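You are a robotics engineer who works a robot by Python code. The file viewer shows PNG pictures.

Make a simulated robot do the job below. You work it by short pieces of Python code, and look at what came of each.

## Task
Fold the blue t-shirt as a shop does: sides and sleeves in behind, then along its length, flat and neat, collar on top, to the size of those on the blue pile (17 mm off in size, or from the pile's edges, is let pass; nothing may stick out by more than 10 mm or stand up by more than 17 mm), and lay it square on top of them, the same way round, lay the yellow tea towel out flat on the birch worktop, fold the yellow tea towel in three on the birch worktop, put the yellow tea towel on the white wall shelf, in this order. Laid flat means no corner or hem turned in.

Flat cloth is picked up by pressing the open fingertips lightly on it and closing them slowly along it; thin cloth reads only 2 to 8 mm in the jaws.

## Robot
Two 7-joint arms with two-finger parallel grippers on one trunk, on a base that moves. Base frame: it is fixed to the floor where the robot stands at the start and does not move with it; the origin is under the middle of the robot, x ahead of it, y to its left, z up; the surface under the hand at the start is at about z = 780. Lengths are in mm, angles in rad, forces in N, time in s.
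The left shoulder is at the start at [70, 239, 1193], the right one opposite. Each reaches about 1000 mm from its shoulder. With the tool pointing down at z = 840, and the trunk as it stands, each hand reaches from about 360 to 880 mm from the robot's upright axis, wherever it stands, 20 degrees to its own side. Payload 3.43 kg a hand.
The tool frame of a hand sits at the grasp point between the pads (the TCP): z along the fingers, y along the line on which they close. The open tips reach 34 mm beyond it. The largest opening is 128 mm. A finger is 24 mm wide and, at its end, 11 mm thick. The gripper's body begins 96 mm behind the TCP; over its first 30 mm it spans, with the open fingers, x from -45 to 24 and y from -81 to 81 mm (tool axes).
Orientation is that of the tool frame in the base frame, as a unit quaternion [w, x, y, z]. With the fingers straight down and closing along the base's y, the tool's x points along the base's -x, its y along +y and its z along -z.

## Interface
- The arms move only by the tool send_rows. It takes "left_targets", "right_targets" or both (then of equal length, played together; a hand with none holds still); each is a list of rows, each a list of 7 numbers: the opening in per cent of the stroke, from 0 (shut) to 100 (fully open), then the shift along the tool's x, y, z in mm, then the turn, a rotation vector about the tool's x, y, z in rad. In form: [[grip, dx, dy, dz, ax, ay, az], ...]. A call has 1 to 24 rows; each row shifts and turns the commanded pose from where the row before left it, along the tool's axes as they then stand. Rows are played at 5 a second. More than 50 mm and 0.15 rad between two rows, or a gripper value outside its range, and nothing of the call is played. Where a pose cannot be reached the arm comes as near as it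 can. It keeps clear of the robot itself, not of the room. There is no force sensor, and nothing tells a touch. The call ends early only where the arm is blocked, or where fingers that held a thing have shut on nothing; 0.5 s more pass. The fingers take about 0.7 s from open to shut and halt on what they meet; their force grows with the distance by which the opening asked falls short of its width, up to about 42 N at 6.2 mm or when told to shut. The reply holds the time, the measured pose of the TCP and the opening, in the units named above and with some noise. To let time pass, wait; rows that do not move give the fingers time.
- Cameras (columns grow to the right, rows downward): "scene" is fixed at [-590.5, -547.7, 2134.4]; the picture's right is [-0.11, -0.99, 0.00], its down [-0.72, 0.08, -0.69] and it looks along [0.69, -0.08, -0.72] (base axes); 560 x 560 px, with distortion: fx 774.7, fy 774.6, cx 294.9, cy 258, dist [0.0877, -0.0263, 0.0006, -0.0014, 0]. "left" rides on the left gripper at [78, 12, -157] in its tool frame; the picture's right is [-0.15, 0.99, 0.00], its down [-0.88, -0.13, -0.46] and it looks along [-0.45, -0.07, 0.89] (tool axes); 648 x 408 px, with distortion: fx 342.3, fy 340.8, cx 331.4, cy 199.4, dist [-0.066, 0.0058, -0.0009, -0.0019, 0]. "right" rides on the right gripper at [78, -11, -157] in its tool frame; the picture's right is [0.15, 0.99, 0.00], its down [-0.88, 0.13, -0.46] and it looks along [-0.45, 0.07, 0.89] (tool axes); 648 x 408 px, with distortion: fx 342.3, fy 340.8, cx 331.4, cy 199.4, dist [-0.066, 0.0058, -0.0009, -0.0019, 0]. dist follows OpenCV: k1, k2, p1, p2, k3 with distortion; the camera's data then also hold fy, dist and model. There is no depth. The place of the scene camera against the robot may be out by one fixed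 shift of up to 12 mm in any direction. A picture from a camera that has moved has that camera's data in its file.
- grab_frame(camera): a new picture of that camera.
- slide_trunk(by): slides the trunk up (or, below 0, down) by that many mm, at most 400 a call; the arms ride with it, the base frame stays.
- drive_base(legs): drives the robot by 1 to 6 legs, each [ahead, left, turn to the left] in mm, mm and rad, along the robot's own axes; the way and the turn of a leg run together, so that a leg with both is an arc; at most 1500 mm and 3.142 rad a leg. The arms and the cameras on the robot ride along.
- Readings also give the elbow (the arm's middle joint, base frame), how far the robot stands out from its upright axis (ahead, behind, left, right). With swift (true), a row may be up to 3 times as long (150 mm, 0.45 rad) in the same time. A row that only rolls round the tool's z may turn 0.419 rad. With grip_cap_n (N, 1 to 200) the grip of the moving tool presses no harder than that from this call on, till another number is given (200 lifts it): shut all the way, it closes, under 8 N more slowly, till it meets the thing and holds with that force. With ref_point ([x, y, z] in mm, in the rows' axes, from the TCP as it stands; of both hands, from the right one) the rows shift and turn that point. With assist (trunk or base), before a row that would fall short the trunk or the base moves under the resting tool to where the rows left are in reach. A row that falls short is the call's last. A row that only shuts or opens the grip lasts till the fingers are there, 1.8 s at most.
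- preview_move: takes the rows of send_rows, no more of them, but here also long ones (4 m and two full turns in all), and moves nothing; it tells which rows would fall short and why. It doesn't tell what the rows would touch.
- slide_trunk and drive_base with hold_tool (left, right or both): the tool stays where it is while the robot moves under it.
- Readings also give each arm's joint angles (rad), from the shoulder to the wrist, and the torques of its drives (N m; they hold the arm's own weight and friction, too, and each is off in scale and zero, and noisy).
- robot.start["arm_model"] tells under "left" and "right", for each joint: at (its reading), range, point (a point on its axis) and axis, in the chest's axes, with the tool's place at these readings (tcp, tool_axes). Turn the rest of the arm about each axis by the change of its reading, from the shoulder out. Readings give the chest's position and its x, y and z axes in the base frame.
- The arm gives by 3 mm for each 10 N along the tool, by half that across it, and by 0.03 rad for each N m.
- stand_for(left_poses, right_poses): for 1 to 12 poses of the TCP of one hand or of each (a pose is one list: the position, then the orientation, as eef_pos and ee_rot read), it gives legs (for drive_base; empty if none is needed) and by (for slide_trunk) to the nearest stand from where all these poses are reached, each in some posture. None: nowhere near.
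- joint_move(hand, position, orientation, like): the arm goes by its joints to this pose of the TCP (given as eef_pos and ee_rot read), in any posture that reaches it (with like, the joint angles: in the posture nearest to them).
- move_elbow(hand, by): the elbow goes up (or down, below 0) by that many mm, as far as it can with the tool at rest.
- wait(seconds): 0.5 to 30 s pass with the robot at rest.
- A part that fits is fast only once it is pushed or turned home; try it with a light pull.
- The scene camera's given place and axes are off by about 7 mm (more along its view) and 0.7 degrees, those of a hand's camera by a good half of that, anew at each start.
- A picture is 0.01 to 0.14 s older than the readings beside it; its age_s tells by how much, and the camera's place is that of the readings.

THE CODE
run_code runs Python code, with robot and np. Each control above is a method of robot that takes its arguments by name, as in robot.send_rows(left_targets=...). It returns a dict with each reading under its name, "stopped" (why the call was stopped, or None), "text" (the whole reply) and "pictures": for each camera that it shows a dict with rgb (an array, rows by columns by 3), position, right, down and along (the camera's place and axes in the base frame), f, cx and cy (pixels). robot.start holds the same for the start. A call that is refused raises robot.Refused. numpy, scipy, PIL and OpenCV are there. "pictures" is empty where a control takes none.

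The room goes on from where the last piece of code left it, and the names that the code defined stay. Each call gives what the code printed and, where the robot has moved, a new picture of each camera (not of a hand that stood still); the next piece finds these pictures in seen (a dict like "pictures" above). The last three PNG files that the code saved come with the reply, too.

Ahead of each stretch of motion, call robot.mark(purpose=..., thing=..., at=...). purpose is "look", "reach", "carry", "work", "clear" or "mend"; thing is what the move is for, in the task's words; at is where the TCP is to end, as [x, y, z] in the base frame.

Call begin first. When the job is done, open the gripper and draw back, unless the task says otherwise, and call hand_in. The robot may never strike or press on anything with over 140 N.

Request:
begin()

```text
The code runs in /workdir/runs/start0.
clock: 0.0
left_eef_pos: [515.0, -88.1, 1436.8]
left_ee_rot: [-0.002, 0.0, 1.0, 0.002]
left_opening: 128.0
left_joint angles: [2.574, -0.148, -2.03, 0.808, 2.674, -1.901, 0.902]
left_joint torques: [17.78, 10.76, 3.38, -7.71, 0.16, 0.2, 0.21]
left_elbow: [307.0, 147.0, 1539.0]
right_eef_pos: [345.0, -531.6, 1369.9]
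right_ee_rot: [0.0, -0.001, 1.0, 0.0]
right_opening: 128.0
right_joint angles: [2.513, -0.171, 1.503, 1.639, 0.623, 1.691, 1.574]
right_joint torques: [16.53, -5.56, -7.1, -6.84, -0.05, -0.08, 0.07]
right_elbow: [319.0, -199.0, 1540.0]
trunk travel left (down, up): [-673.0, 267.0]
robot x, y, heading: [1.5, 1.4, -0.003]
stands out: [570.0, 300.0, 310.0, 610.0]
chest position: [3.8, -1.5, 1192.4]
chest axes: [[1.0, 0.0001, -0.0032], [-0.0001, 1.0, 0.0012], [0.0032, -0.0012, 1.0]]
at 0 s; pictures: scene, right, left
```

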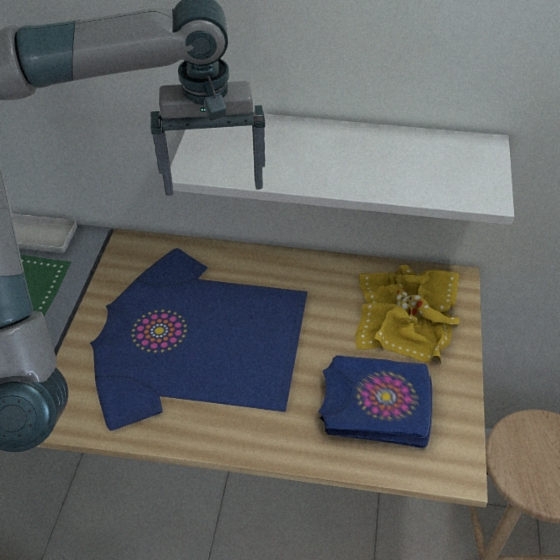

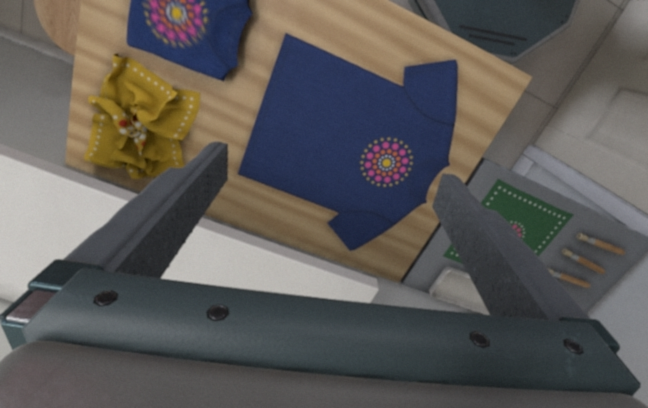

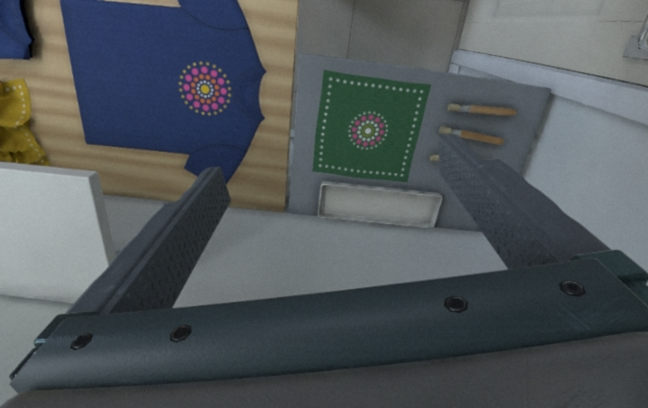

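```python
import numpy as np, cv2, json
from PIL import Image
S=robot.start
print(S.keys())
for k,v in S.items():
    if k not in('pictures','text'): print(k, v)
for c,p in S['pictures'].items():
    print(c,{k:(v if k!='rgb' else v.shape) for k,v in p.items()})
    im=Image.fromarray(p['rgb']); im.resize((im.width*2,im.height*2),Image.LANCZOS).save(f's_{c}.png')
print([m for m in dir(robot) if not m.startswith('_')])
```

```text
dict_keys(['stopped', 'text', 'clock', 'left_eef_pos', 'left_ee_rot', 'left_opening', 'left_joint angles', 'left_joint torques', 'left_elbow', 'right_eef_pos', 'right_ee_rot', 'right_opening', 'right_joint angles', 'right_joint torques', 'right_elbow', 'trunk travel left (down, up)', 'robot x, y, heading', 'stands out', 'chest position', 'chest axes', 'pictures', 'arm_model'])
stopped None
clock 0.0
left_eef_pos [515.0, -88.1, 1436.8]
left_ee_rot [-0.002, 0.0, 1.0, 0.002]
left_opening 128.0
left_joint angles [2.574, -0.148, -2.03, 0.808, 2.674, -1.901, 0.902]
left_joint torques [17.78, 10.76, 3.38, -7.71, 0.16, 0.2, 0.21]
left_elbow [307.0, 147.0, 1539.0]
right_eef_pos [345.0, -531.6, 1369.9]
right_ee_rot [0.0, -0.001, 1.0, 0.0]
right_opening 128.0
right_joint angles [2.513, -0.171, 1.503, 1.639, 0.623, 1.691, 1.574]
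right_joint torques [16.53, -5.56, -7.1, -6.84, -0.05, -0.08, 0.07]
right_elbow [319.0, -199.0, 1540.0]
trunk travel left (down, up) [-673.0, 267.0]
robot x, y, heading [1.5, 1.4, -0.003]
stands out [570.0, 300.0, 310.0, 610.0]
chest position [3.8, -1.5, 1192.4]
chest axes [[1.0, 0.0001, -0.0032], [-0.0001, 1.0, 0.0012], [0.0032, -0.0012, 1.0]]
arm_model {'left': {'at': [2.57436, -0.14905, -2.03034, 0.80774, 2.6735, -1.90119, 0.90268], 'range': [[-1.15192, 2.96706], [-0.40143, 2.56563], [-2.56563, 2.56563], [0.03491, 2.51327], [-2.86234, 2.86234], [-2.00713, 2.00713], [-3.00197, 3.00197]], 'point': [[66.2, 164.8, 0.4], [66.2, 240.9, 0.3], [134.1, 222.0, 107.7], [302.6, 148.8, 347.0], [371.2, 85.3, 409.7], [505.0, -84.8, 484.3], [505.2, -84.7, 429.3]], 'axis': [[0.0, -1.0, 0.0012], [-0.8451, 0.0007, 0.5346], [-0.5286, 0.1475, -0.8359], [0.7927, 0.438, -0.424], [-0.5848, 0.7429, -0.3258], [-0.7851, -0.6193, -0.0029], [-0.0032, -0.0007, 1.0]], 'slides': [False, False, False, False, False, False, False], 'tcp': [505.8, -84.6, 248.3], 'tool_axes': [[-1.0, 0.0002, -0.0032], [0.0002, 1.0, 0.0007], [0.0032, 0.0007, -1.0]]}, 'right': {'at': [2.51415, -0.17069, 1.50238, 1.63852, 0.62256, 1.69192, 1.57464], 'range': [[-1.15192, 2.96706], [-0.40143, 2.56563], [-2.56563, 2.56563], [0.03491, 2.51327], [-2.86234, 2.86234], [-2.00713, 2.00713], [-3.00197, 3.00197]], 'point': [[66.2, -161.8, 0.8], [66.2, -238.0, 0.9], [140.2, -216.0, 103.6], [314.4, -196.9, 349.2], [333.7, -300.4, 388.9], [334.7, -527.5, 417.3], [335.1, -527.7, 362.3]], 'axis': [[0.0, -1.0, 0.0012], [0.8114, -0.0007, -0.5845], [0.576, 0.1708, 0.7994], [0.8163, -0.068, -0.5737], [0.0045, -0.9923, 0.1241], [1.0, 0.0053, 0.0061], [0.0061, -0.0032, -1.0]], 'slides': [False, False, False, False, False, False, False], 'tcp': [336.2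, -528.2, 181.4], 'tool_axes': [[-1.0, -0.0014, -0.0061], [-0.0014, 1.0, -0.0032], [0.0061, -0.0032, -1.0]]}}
scene {'position': array([-590.5, -547.7, 2134.4]), 'right': array([-0.1087, -0.9941,  0.    ]), 'down': array([-0.7172,  0.0784, -0.6925]), 'along': array([ 0.6884, -0.0753, -0.7214]), 'f': 774.7, 'cx': 294.9, 'cy': 258.0, 'fy': 774.6, 'dist': array([ 0.0877, -0.0263,  0.0006, -0.0014,  0.    ]), 'model': 'radial', 'age_s': 0.08, 'rgb': (560, 560, 3)}
right {'position': array([ 266.4, -542.4, 1528. ]), 'right': array([-1.474e-01,  9.891e-01,  8.000e-04]), 'down': array([0.8809, 0.131 , 0.4547]), 'along': array([ 0.4497,  0.0677, -0.8906]), 'f': 342.3, 'cx': 331.4, 'cy': 199.4, 'fy': 340.8, 'dist': array([-0.066 ,  0.0058, -0.0009, -0.0019,  0.    ]), 'model': 'radial', 'age_s': 0.042, 'rgb': (408, 648, 3)}
left {'position': array([ 438.5,  -77.9, 1593.9]), 'right': array([0.147 , 0.9891, 0.004 ]), 'down': array([ 0.8823, -0.1329,  0.4517]), 'along': array([ 0.4472, -0.0629, -0.8922]), 'f': 342.3, 'cx': 331.4, 'cy': 199.4, 'fy': 340.8, 'dist': array([-0.066 ,  0.0058, -0.0009, -0.0019,  0.    ]), 'model': 'radial', 'age_s': 0.042, 'rgb': (408, 648, 3)}
['Refused', 'start']
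at 0 s; pictures: s_scene.png, s_right.png, s_left.png
```

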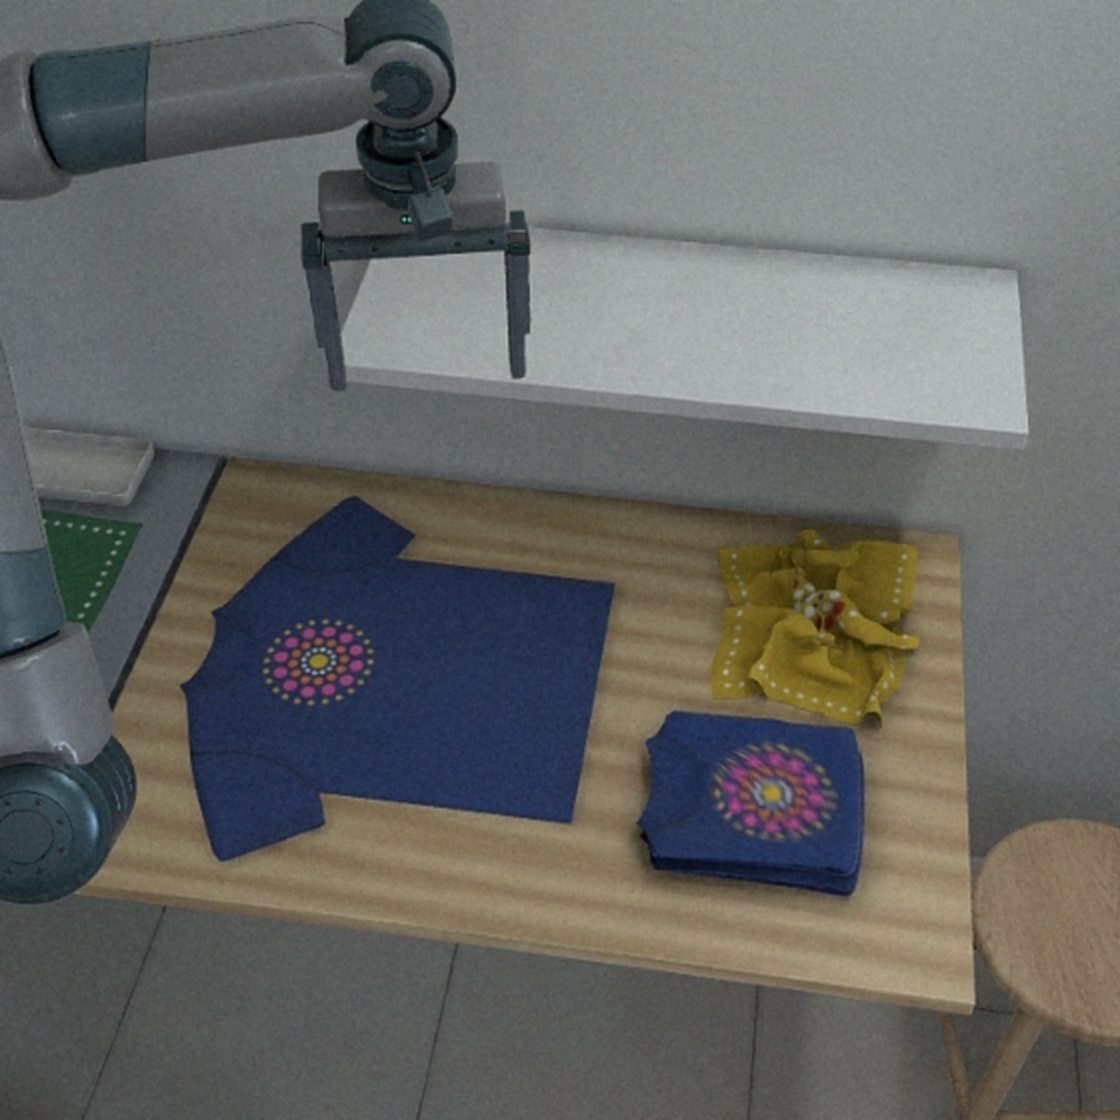

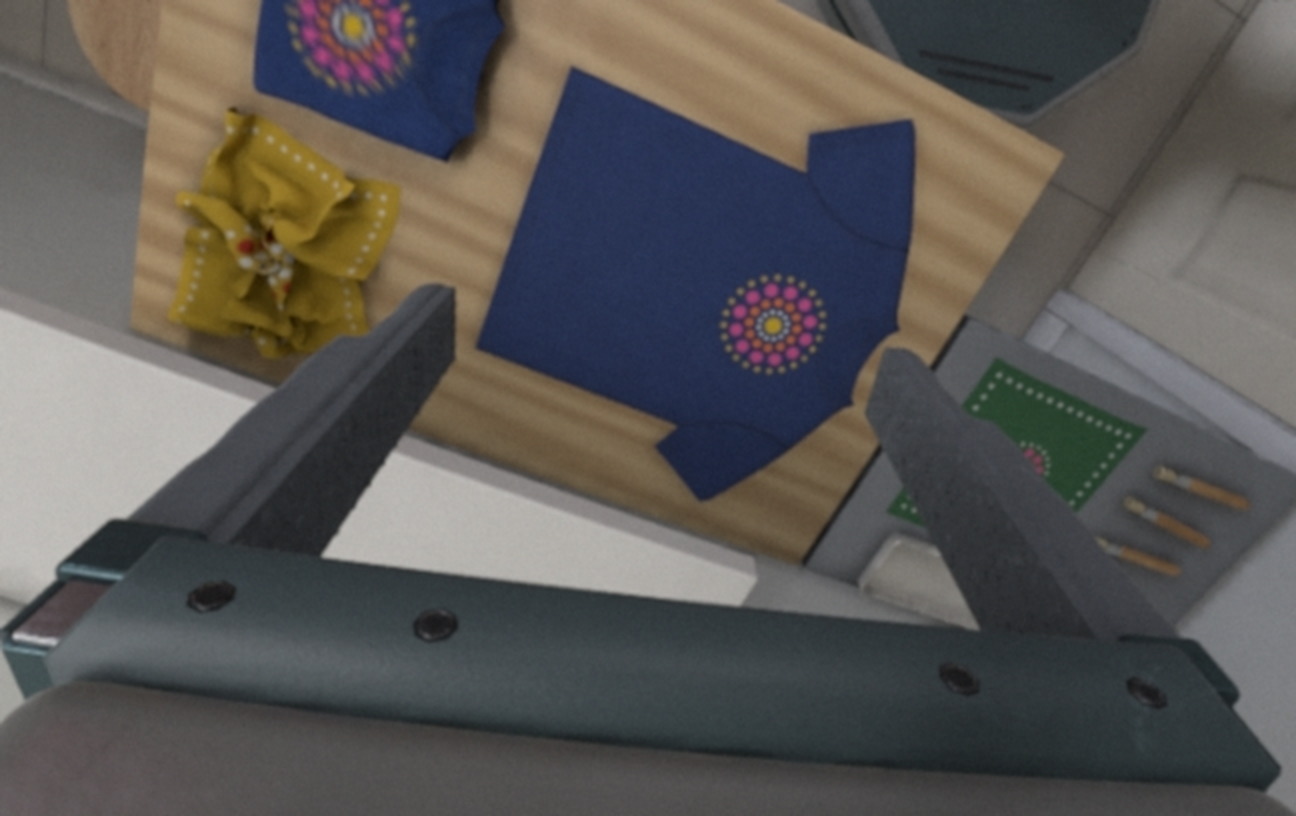

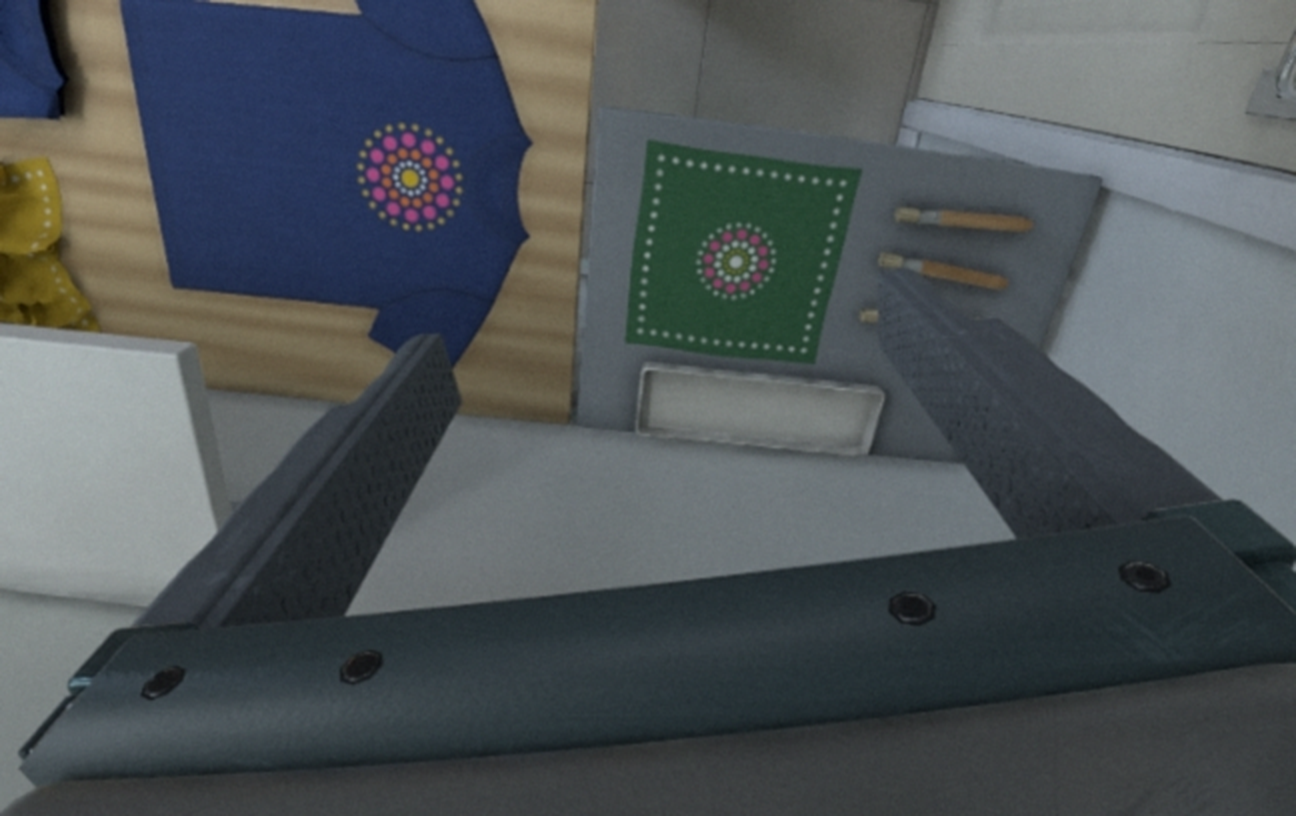

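```python
src = r'''
import numpy as np, cv2
from PIL import Image, ImageDraw
from scipy.spatial.transform import Rotation as Rot
def camR(p):
    R=np.array([p['right'],p['down'],p['along']],float)
    u,s,vt=np.linalg.svd(R); return u@vt
def K(p): return np.array([[p['f'],0,p['cx']],[0,p.get('fy',p['f']),p['cy']],[0,0,1.]])
def proj(p,X):
    X=np.asarray(X,float); sh=X.shape[:-1]
    c=(X.reshape(-1,3)-np.array(p['position']))@camR(p).T
    x=c[:,0]/c[:,2]; y=c[:,1]/c[:,2]
    k1,k2,p1,p2,k3=p['dist']; r2=x*x+y*y
    rad=1+k1*r2+k2*r2*r2+k3*r2**3
    xd=x*rad+2*p1*x*y+p2*(r2+2*x*x); yd=y*rad+p1*(r2+2*y*y)+2*p2*x*y
    uv=np.stack([p['f']*xd+p['cx'],p['fy']*yd+p['cy']],-1)
    uv[(c[:,2]<=1)|(r2>2.5)]=-1e4
    return uv.reshape(sh+(2,))
def ray(p,uv):
    uv=np.asarray(uv,float).reshape(-1,1,2)
    n=cv2.undistortPointsIter(uv,K(p),np.array(p['dist'],float),None,None,(3,50,1e-9)).reshape(-1,2)
    d=np.c_[n,np.ones(len(n))]@camR(p)
    return d/np.linalg.norm(d,axis=1,keepdims=True)
def onz(p,uv,z):
    d=ray(p,uv); o=np.array(p['position'],float)
    t=(z-o[2])/d[:,2]
    return (o+d*t[:,None]).squeeze()
def tri(obs):
    A=np.zeros((3,3));b=np.zeros(3);L=[]
    for p,uv in obs:
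        d=ray(p,uv)[0];o=np.array(p['position'],float);M=np.eye(3)-np.outer(d,d);A+=M;b+=M@o;L.append((M,o))
    X=np.linalg.solve(A,b); return X,[round(float(np.linalg.norm(M@(X-o))),1) for M,o in L]
def ortho(p,z,xr,yr,s=1.0,grid=50,gain=1.0,marks=None):
    # picture up = +x, picture right = -y
    xs=np.arange(xr[1],xr[0],-1/s); ys=np.arange(yr[1],yr[0],-1/s)
    Y,X=np.meshgrid(ys,xs)
    uv=proj(p,np.stack([X,Y,np.full_like(X,z)],-1)).astype(np.float32)
    im=cv2.remap(np.asarray(p['rgb']),uv[...,0],uv[...,1],cv2.INTER_CUBIC)
    im=np.clip(im.astype(float)*gain,0,255).astype(np.uint8)
    I=Image.fromarray(im); d=ImageDraw.Draw(I,'RGBA')
    if grid:
        for x in range(int(np.ceil(xr[0]/grid))*grid,int(xr[1])+1,grid):
            r=(xr[1]-x)*s; d.line([(0,r),(I.width,r)],fill=(255,255,255,60)); d.text((2,r-11),str(x),fill=(255,255,255,255))
        for y in range(int(np.ceil(yr[0]/grid))*grid,int(yr[1])+1,grid):
            c=(yr[1]-y)*s; d.line([(c,0),(c,I.height)],fill=(255,255,255,60)); d.text((c+2,2),str(y),fill=(255,255,255,255))
    if marks is not None:
        for m in marks:
            c=(yr[1]-m[1])*s; r=(xr[1]-m[0])*s; d.ellipse([c-3,r-3,c+3,r+3],outline=(255,0,0,255))
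    return I
def grab(cam,n=6):
    ps=[]
    for i in range(n):
        r=robot.grab_frame(camera=cam); ps.append(r['pictures'][cam])
    p=dict(ps[-1]); p['rgb']=np.mean([q['rgb'].astype(float) for q in ps],0).round().astype(np.uint8)
    for k in('position','right','down','along'): p[k]=np.mean([q[k] for q in ps],0)
    return p
def crop(p,box,s,name,gain=1.0):
    im=np.clip(np.asarray(p['rgb']).astype(float)*gain,0,255).astype(np.uint8)
    I=Image.fromarray(im).crop(box); I=I.resize((int(I.width*s),int(I.height*s)),Image.BICUBIC); I.save(name); return I
'''
exec(src)
np.set_printoptions(precision=1,suppress=True,linewidth=160)
P0={c:grab(c,8) for c in('scene','left','right')}
for c in P0: ortho(P0[c],780,(250,1050),(-1100,150),1.0,gain=1.3).save(f'o_{c}.png')
```

```text
at 0 s; pictures: o_scene.png, o_left.png, o_right.png
```

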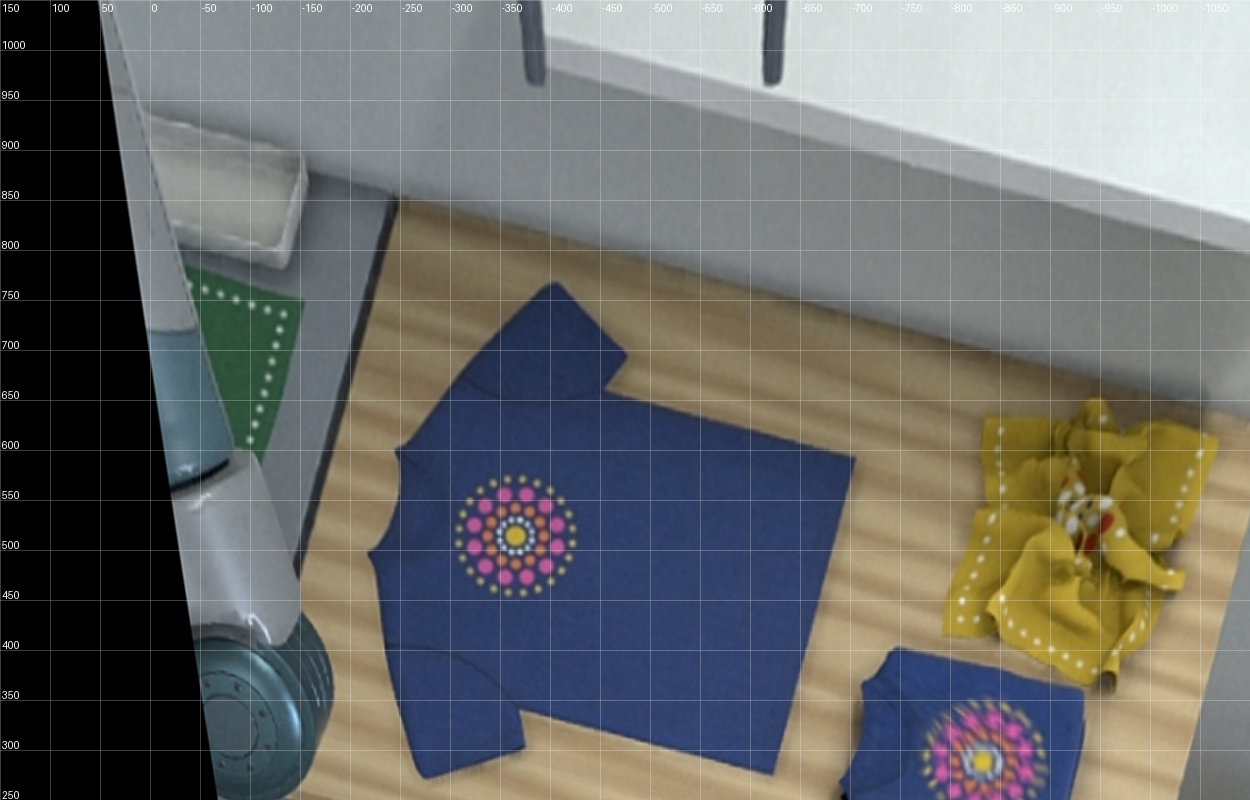

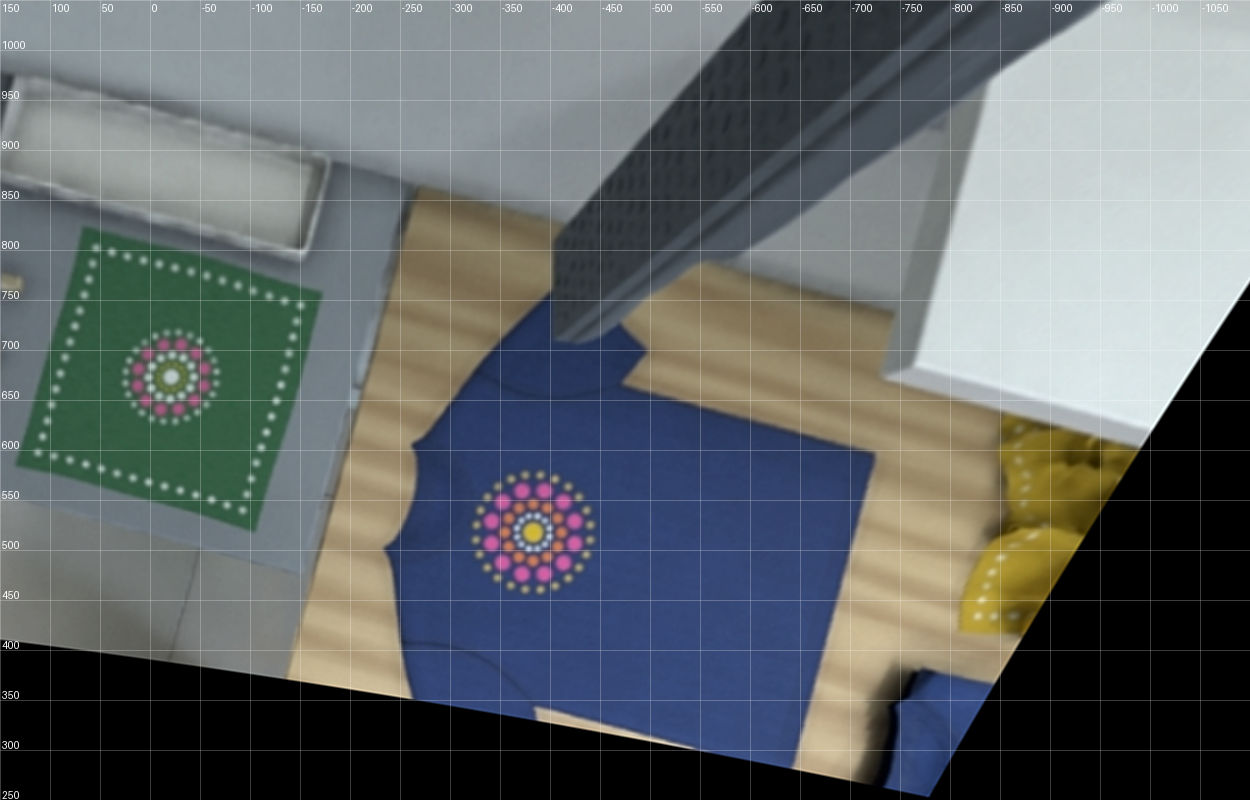

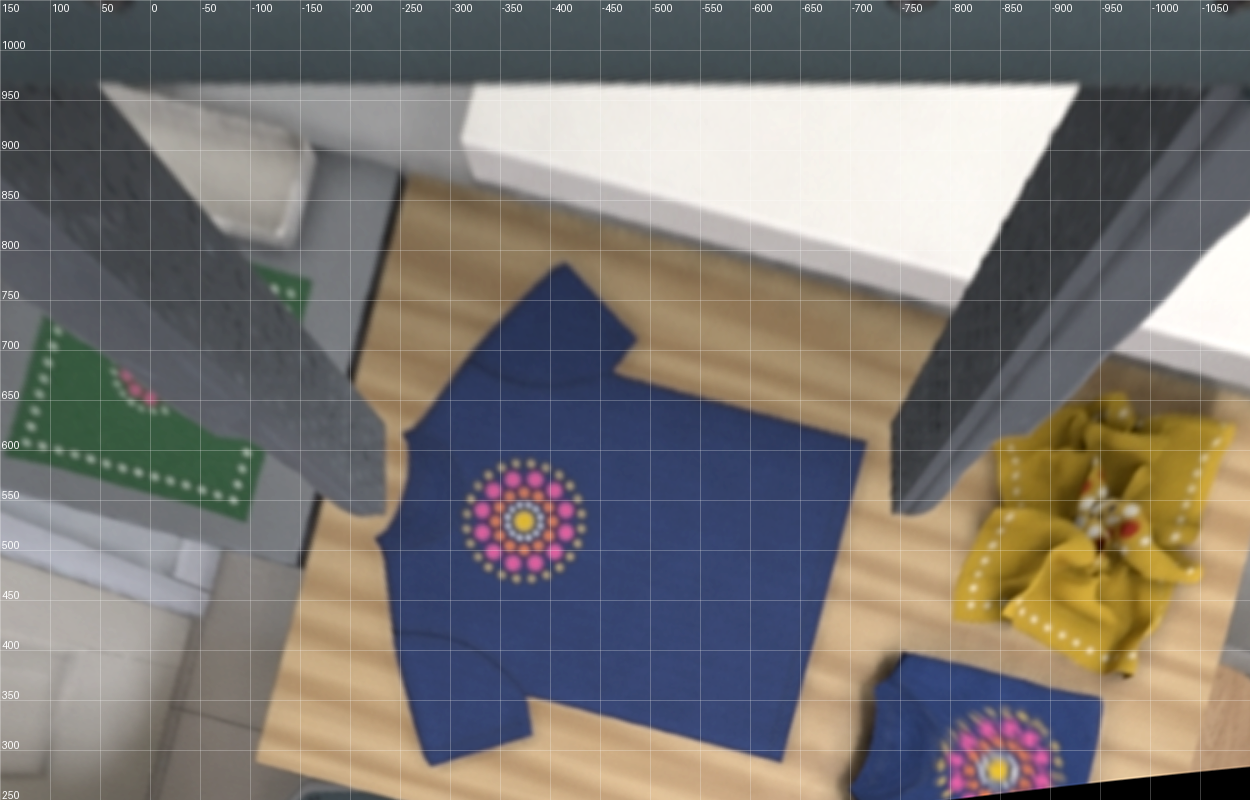

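```python
P0={c:grab(c,24) for c in('scene','left','right')}
crop(P0['scene'],(300,250,480,460),6,'a.png',1.8)
crop(P0['scene'],(70,235,320,440),5,'b.png',1.8)
crop(P0['left'],(130,0,300,200),6,'c.png',2.0)
```

```text
at 0 s; pictures: a.png, b.png, c.png
```

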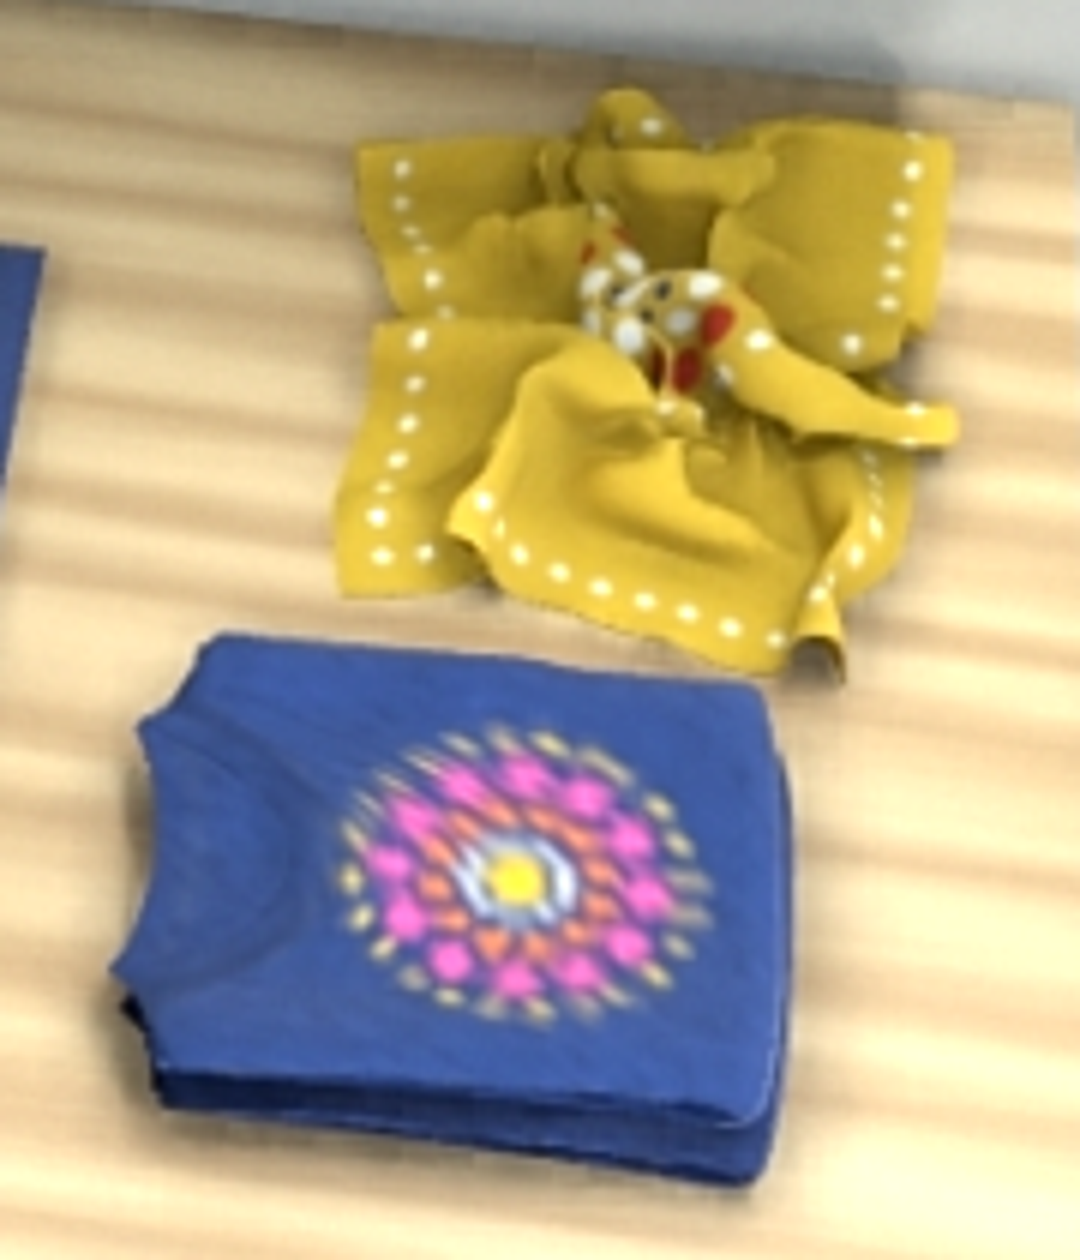

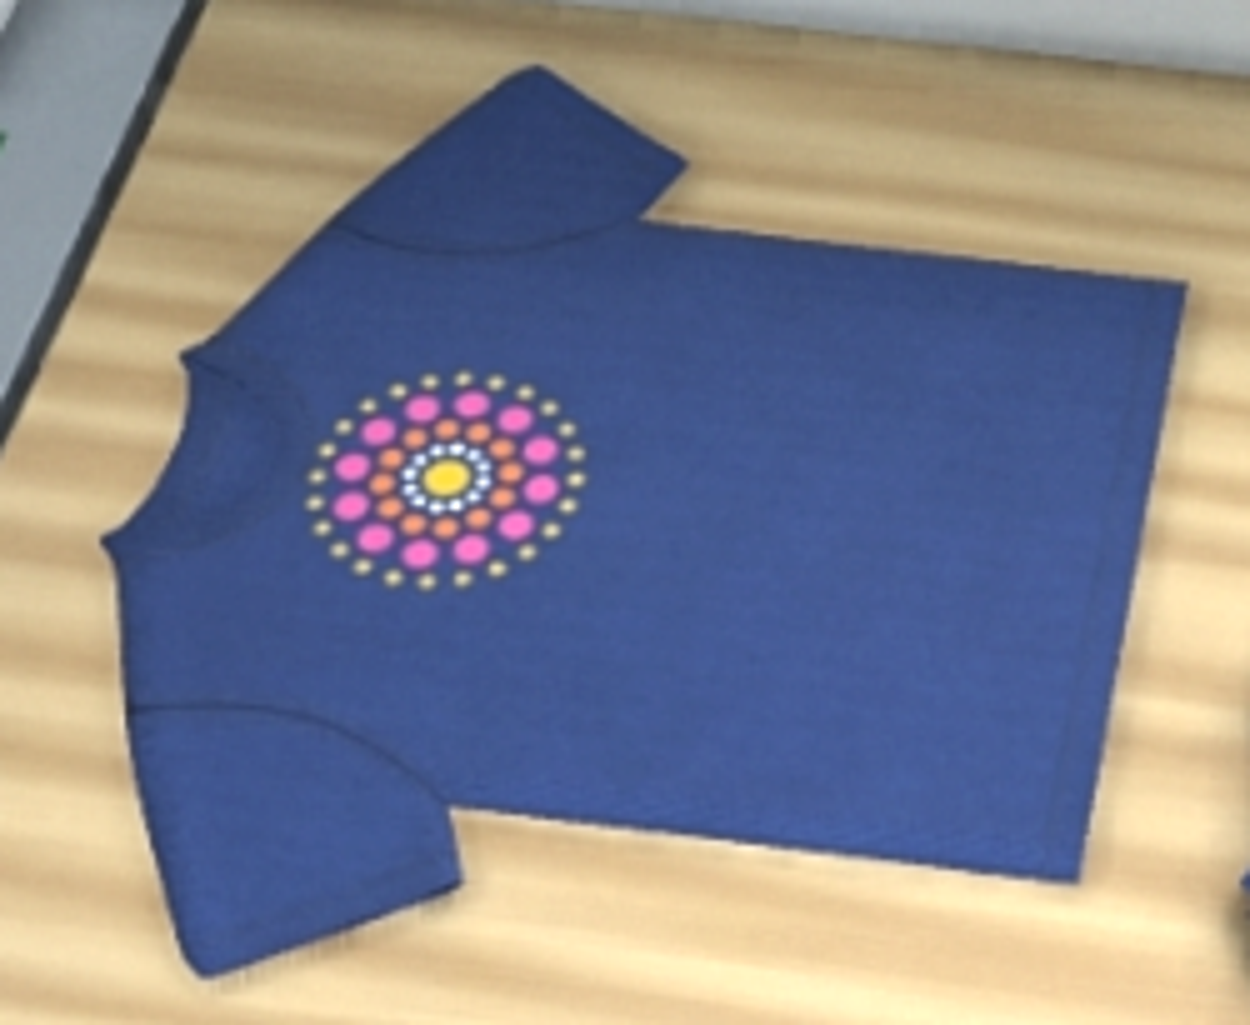

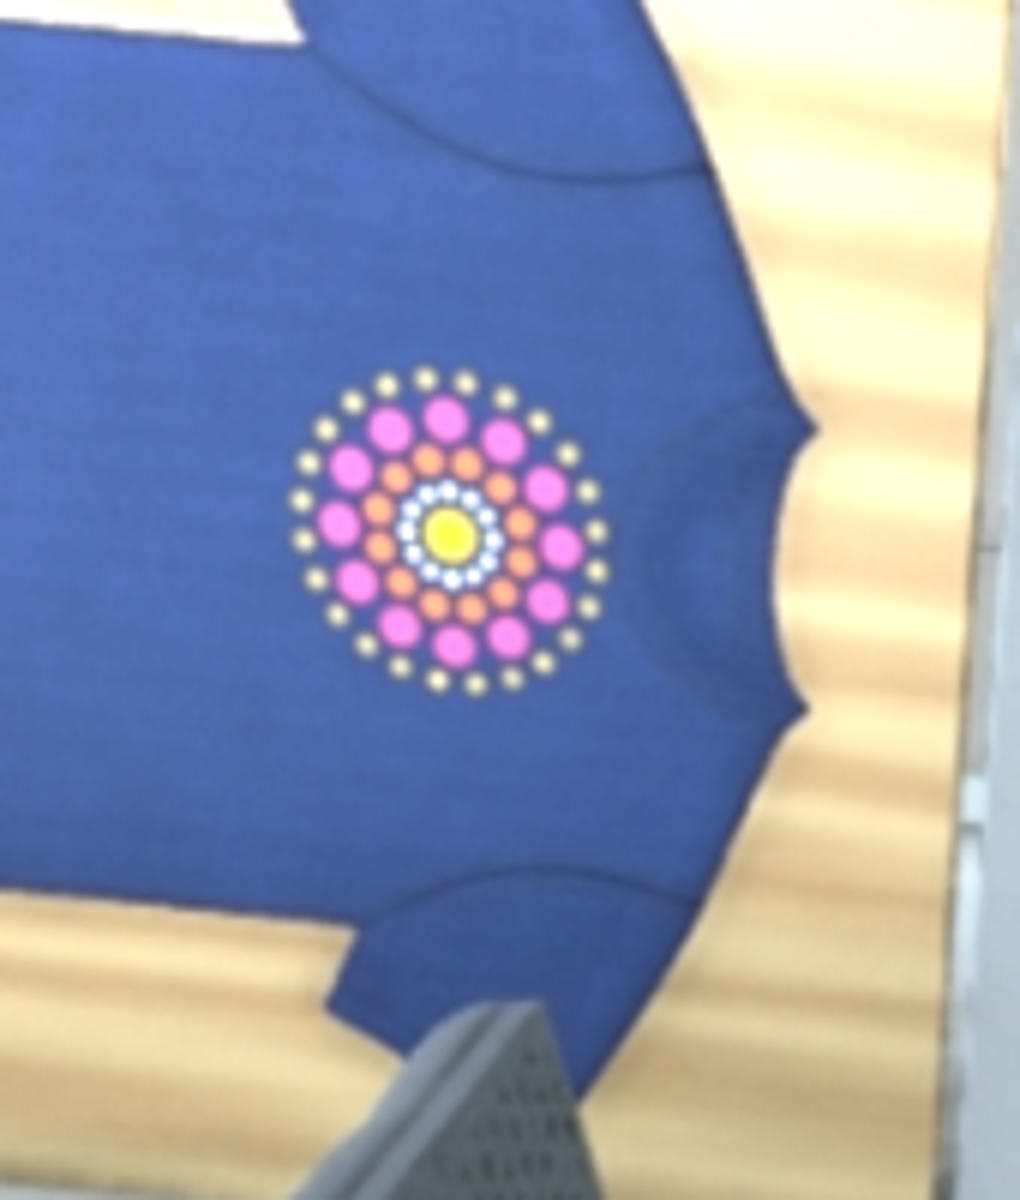

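```python
src2=r'''
TH=np.radians(-14.7)
EU=np.array([np.cos(TH),np.sin(TH),0]); EV=np.array([-np.sin(TH),np.cos(TH),0]); EZ=np.array([0,0,1.])
RT=np.stack([EU,EV,EZ],1)   # table -> base
def T2B(q): return np.asarray(q,float)@RT.T
def B2T(x): return np.asarray(x,float)@RT
def orthoT(p,z,ur,vr,s=1.0,grid=50,gain=1.0,marks=None,lines=None):
    us=np.arange(ur[1],ur[0],-1/s); vs=np.arange(vr[1],vr[0],-1/s)
    V,U=np.meshgrid(vs,us)
    uv=proj(p,T2B(np.stack([U,V,np.full_like(U,z)],-1))).astype(np.float32)
    im=cv2.remap(np.asarray(p['rgb']),uv[...,0],uv[...,1],cv2.INTER_CUBIC)
    im=np.clip(im.astype(float)*gain,0,255).astype(np.uint8)
    I=Image.fromarray(im); d=ImageDraw.Draw(I,'RGBA')
    if grid:
        for x in range(int(np.ceil(ur[0]/grid))*grid,int(ur[1])+1,grid):
            r=(ur[1]-x)*s; d.line([(0,r),(I.width,r)],fill=(255,255,255,50)); d.text((2,r-11),str(x),fill=(255,255,255,255))
        for y in range(int(np.ceil(vr[0]/grid))*grid,int(vr[1])+1,grid):
            c=(vr[1]-y)*s; d.line([(c,0),(c,I.height)],fill=(255,255,255,50)); d.text((c+2,2),str(y),fill=(255,255,255,255))
    if marks is not None:
        for m in marks:
            c=(vr[1]-m[1])*s; r=(ur[1]-m[0])*s; d.ellipse([c-3,r-3,c+3,r+3],outline=(255,0,0,255))
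    if lines is not None:
        for L in lines: d.line([((vr[1]-m[1])*s,(ur[1]-m[0])*s) for m in L],fill=(255,0,0,200))
    return I
'''
exec(src2)
for c in ('scene','left','right'): orthoT(P0[c],780,(250,950),(-950,50),1.4,gain=1.3).save(f'o_{c}.png')
```

```text
at 0 s; pictures: o_scene.png, o_left.png, o_right.png
```

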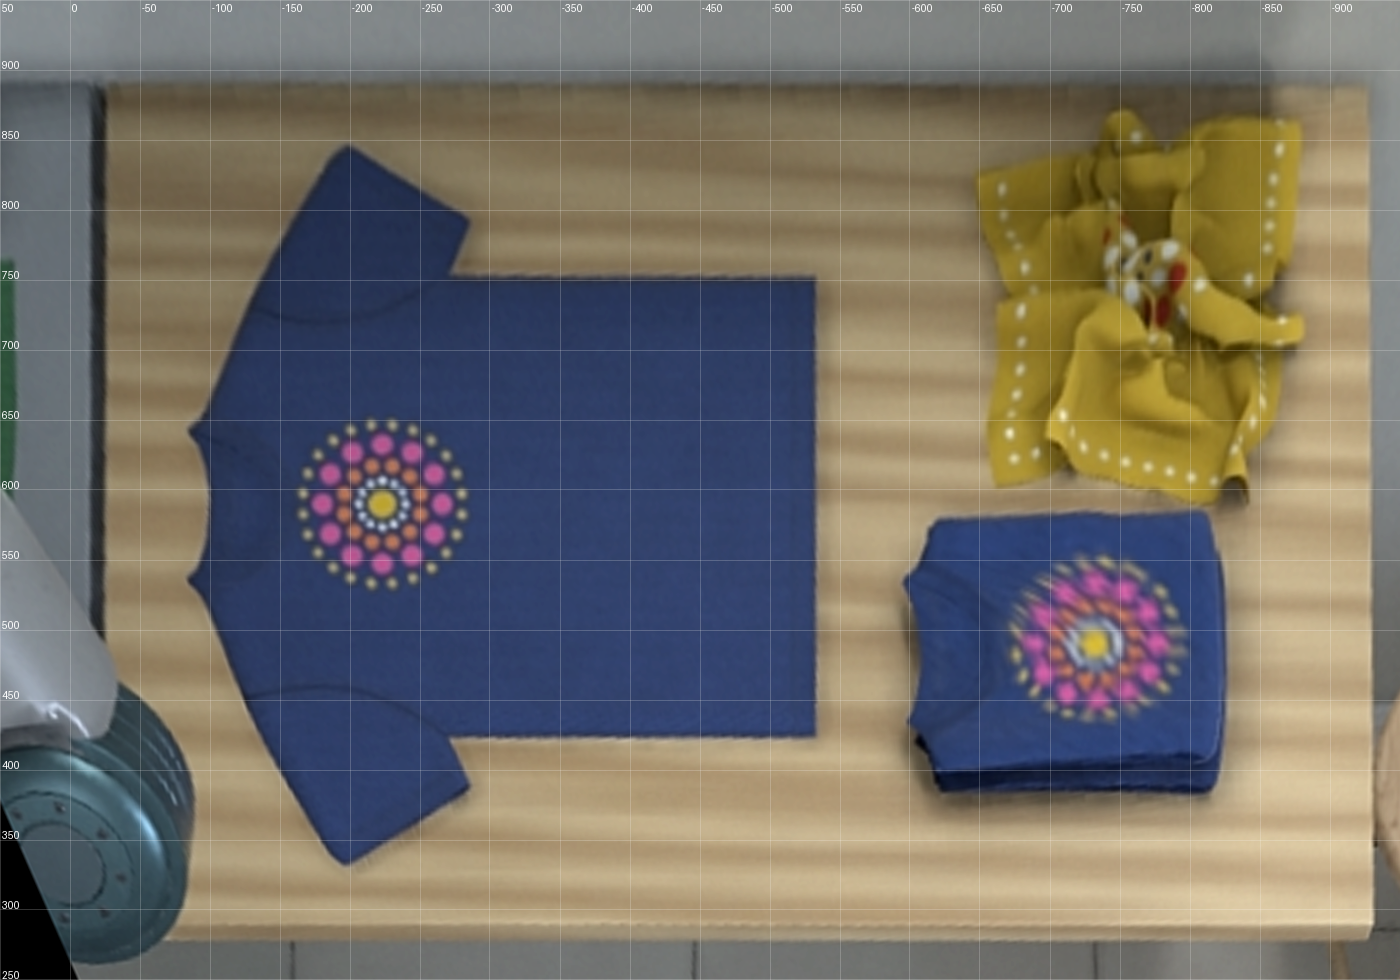

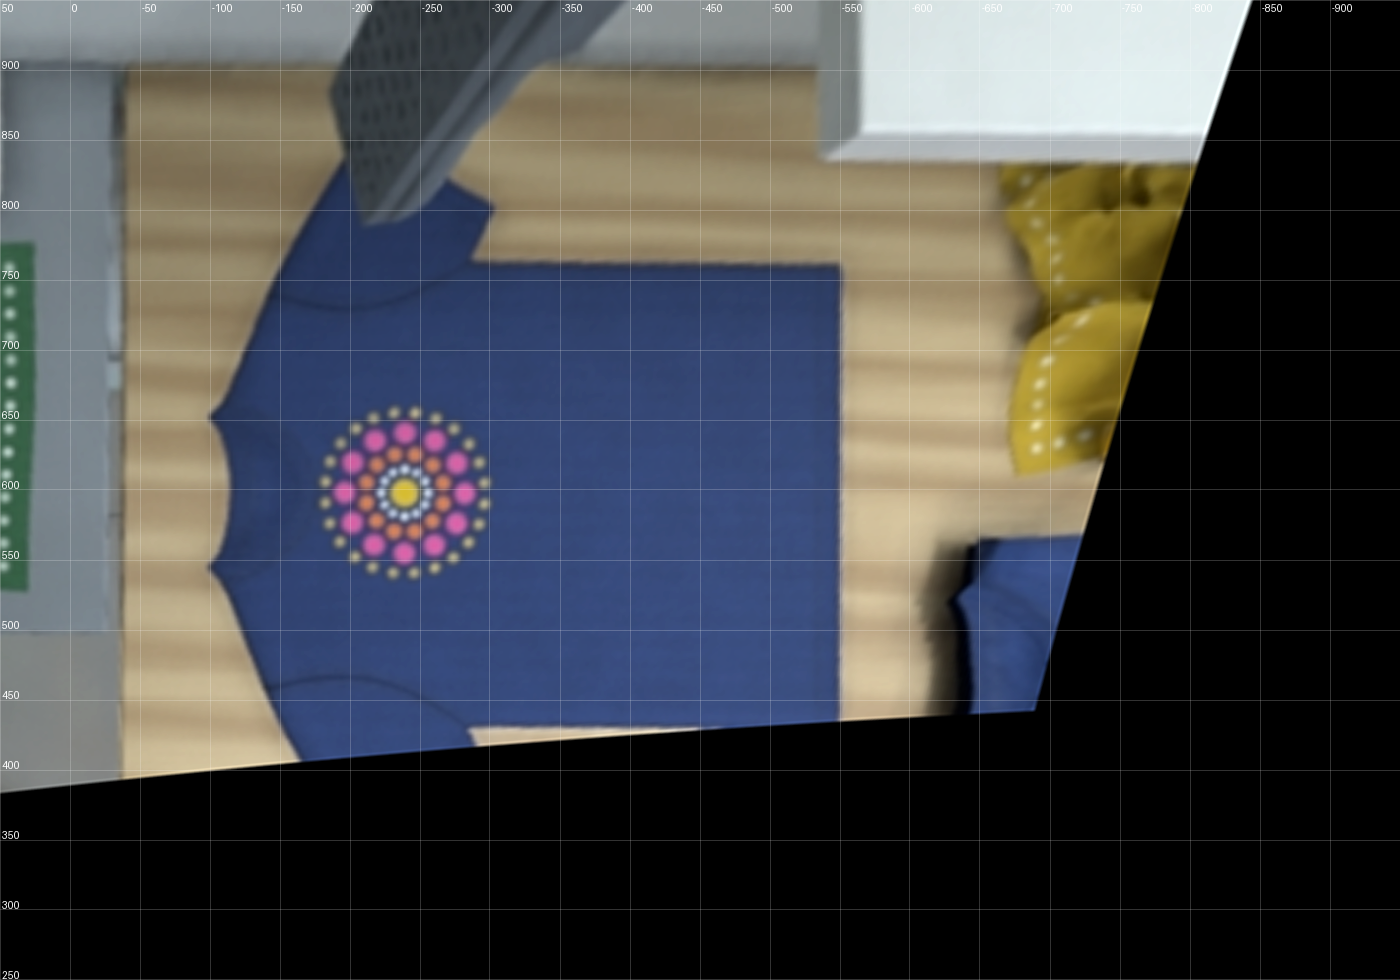

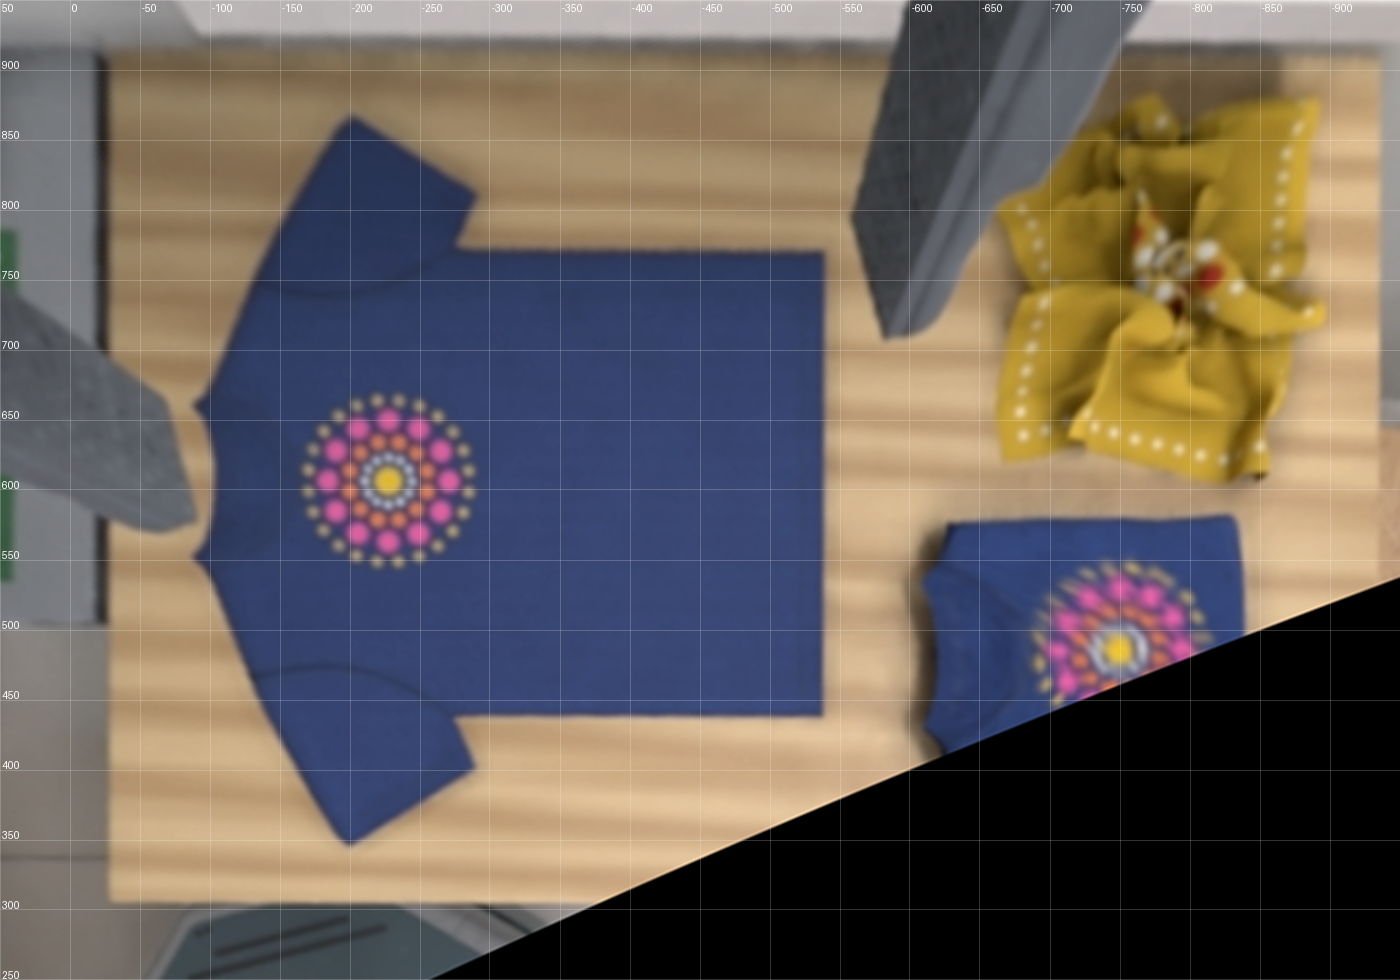

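```python
def o2uv(p,c,r,s=1.4,ur=(250,950),vr=(-950,50),z=780): return proj(p,T2B([ur[1]-r/s,vr[1]-c/s,z]))
pts={ # ortho pixel coordinates
'print':dict(scene=(382,504),left=(404,493),right=(388.5,481)),
'colF':dict(scene=(188,430),left=(208,416),right=(192,405)),
'colN':dict(scene=(187,579),left=(207,567),right=(192,556)),
'hemF':dict(scene=(816,277),left=(842,264),right=(824,250)),
'hemN':dict(scene=(816,737),right=(823,716)),
'pitF':dict(scene=(450,274),left=(470,261),right=(455,249)),
'pitN':dict(scene=(449,737),left=(468,727),right=(453,716)),
'cufF':dict(scene=(471,221),left=(496,207),right=(478,194)),
'cufN':dict(scene=(470,789),right=(476,769)),
'tipF':dict(scene=(348,145),right=(353,115)),
'tipN':dict(scene=(344,865),right=(349,846)),
'tBL':dict(scene=(106,85),left=(124,65),right=(108,48)),
}
free={
'pileC':dict(scene=(1094,643),right=(1119,651)),
'pileColF':dict(scene=(904,581),left=(955,600),right=(922,577)),
'pileColN':dict(scene=(908,722),right=(922,728)),
'pileShF':dict(scene=(935,520),left=(1000,539),right=(950,523)),
'pileBF':dict(scene=(1208,511),right=(1235,516)),
'towA':dict(scene=(1014,459),left=(1037,448),right=(1023,436)),
}
from scipy.optimize import least_squares
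cams=['scene','left','right']
OBS={k:{c:o2uv(P0[c],*v) for c,v in d.items()} for k,d in {**pts,**free}.items()}
def adj(p,x):
    q=dict(p); R=Rot.from_rotvec(x[3:6]).as_matrix()
    q['position']=np.array(p['position'])+x[:3]
    for k in('right','down','along'): q[k]=R@np.array(p[k])
    return q
names=list(OBS)
X0=np.array([onz(P0['scene'],OBS[k]['scene'],780) for k in names])
def res(x):
    r=[];C={c:adj(P0[c],x[6*i:6*i+6]) for i,c in enumerate(cams)}; zt=x[18]; X=x[19:].reshape(-1,3)
    for i,c in enumerate(cams):
        r+=list(x[6*i:6*i+3]/(7 if c=='scene' else 2.5))+list(x[6*i+3:6*i+6]/(0.008 if c=='scene' else 0.005))
    r.append((zt-781)/3)
    for j,k in enumerate(names):
        for c,uv in OBS[k].items(): r+=list((proj(C[c],X[j])-uv)/0.5)
        if k in pts: r.append((X[j,2]-zt)/0.7)
    return np.array(r)
sol=least_squares(res,np.r_[np.zeros(18),781,X0.ravel()],x_scale='jac')
x=sol.x; print('cost',sol.cost,'zt',x[18])
for i,c in enumerate(cams): print(c,x[6*i:6*i+3],np.degrees(x[6*i+3:6*i+6]).round(2).tolist())
for j,k in enumerate(names): print(k,B2T(x[19:].reshape(-1,3)[j]))
C0={c:adj(P0[c],x[6*i:6*i+6]) for i,c in enumerate(cams)}
crop(P0['scene'],(150,100,530,240),3.5,'a.png',1.2)
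crop(P0['left'],(0,140,160,320),5,'b.png',1.0)
crop(P0['right'],(300,230,440,330),7,'c.png',1.0)
```

```text
cost 19.142618208897733 zt 782.1020082305508
scene [-2.5  0.3 -4. ] [-0.23, -0.43, -0.3]
left [ 1.5  0.8 -0.6] [0.2, -0.19, 0.27]
right [-1.2 -0.8  0.3] [-0.1, 0.27, -0.01]
print [ 601.6 -231.5  782.2]
colF [655.7 -92.3 782.1]
colN [548.3 -91.9 782.2]
hemF [ 765.4 -541.7  782.1]
hemN [ 434.  -540.6  782. ]
pitF [ 767.1 -279.1  782. ]
pitN [ 434.8 -277.8  782.1]
cufF [ 805.3 -295.7  782.3]
cufN [ 396.8 -293.4  782.1]
tipF [ 861.  -207.   782.1]
tipN [ 342.3 -203.2  782.2]
tBL [906.7 -32.9 781.8]
pileC [ 476.6 -738.2  816.6]
pileColF [ 527.3 -605.4  805.8]
pileColN [ 425.1 -606.6  810. ]
pileShF [ 564.9 -625.9  814.2]
pileBF [ 568.8 -817.7  816. ]
towA [ 635.5 -683.5  778.8]
at 0 s; pictures: a.png, b.png, c.png
```

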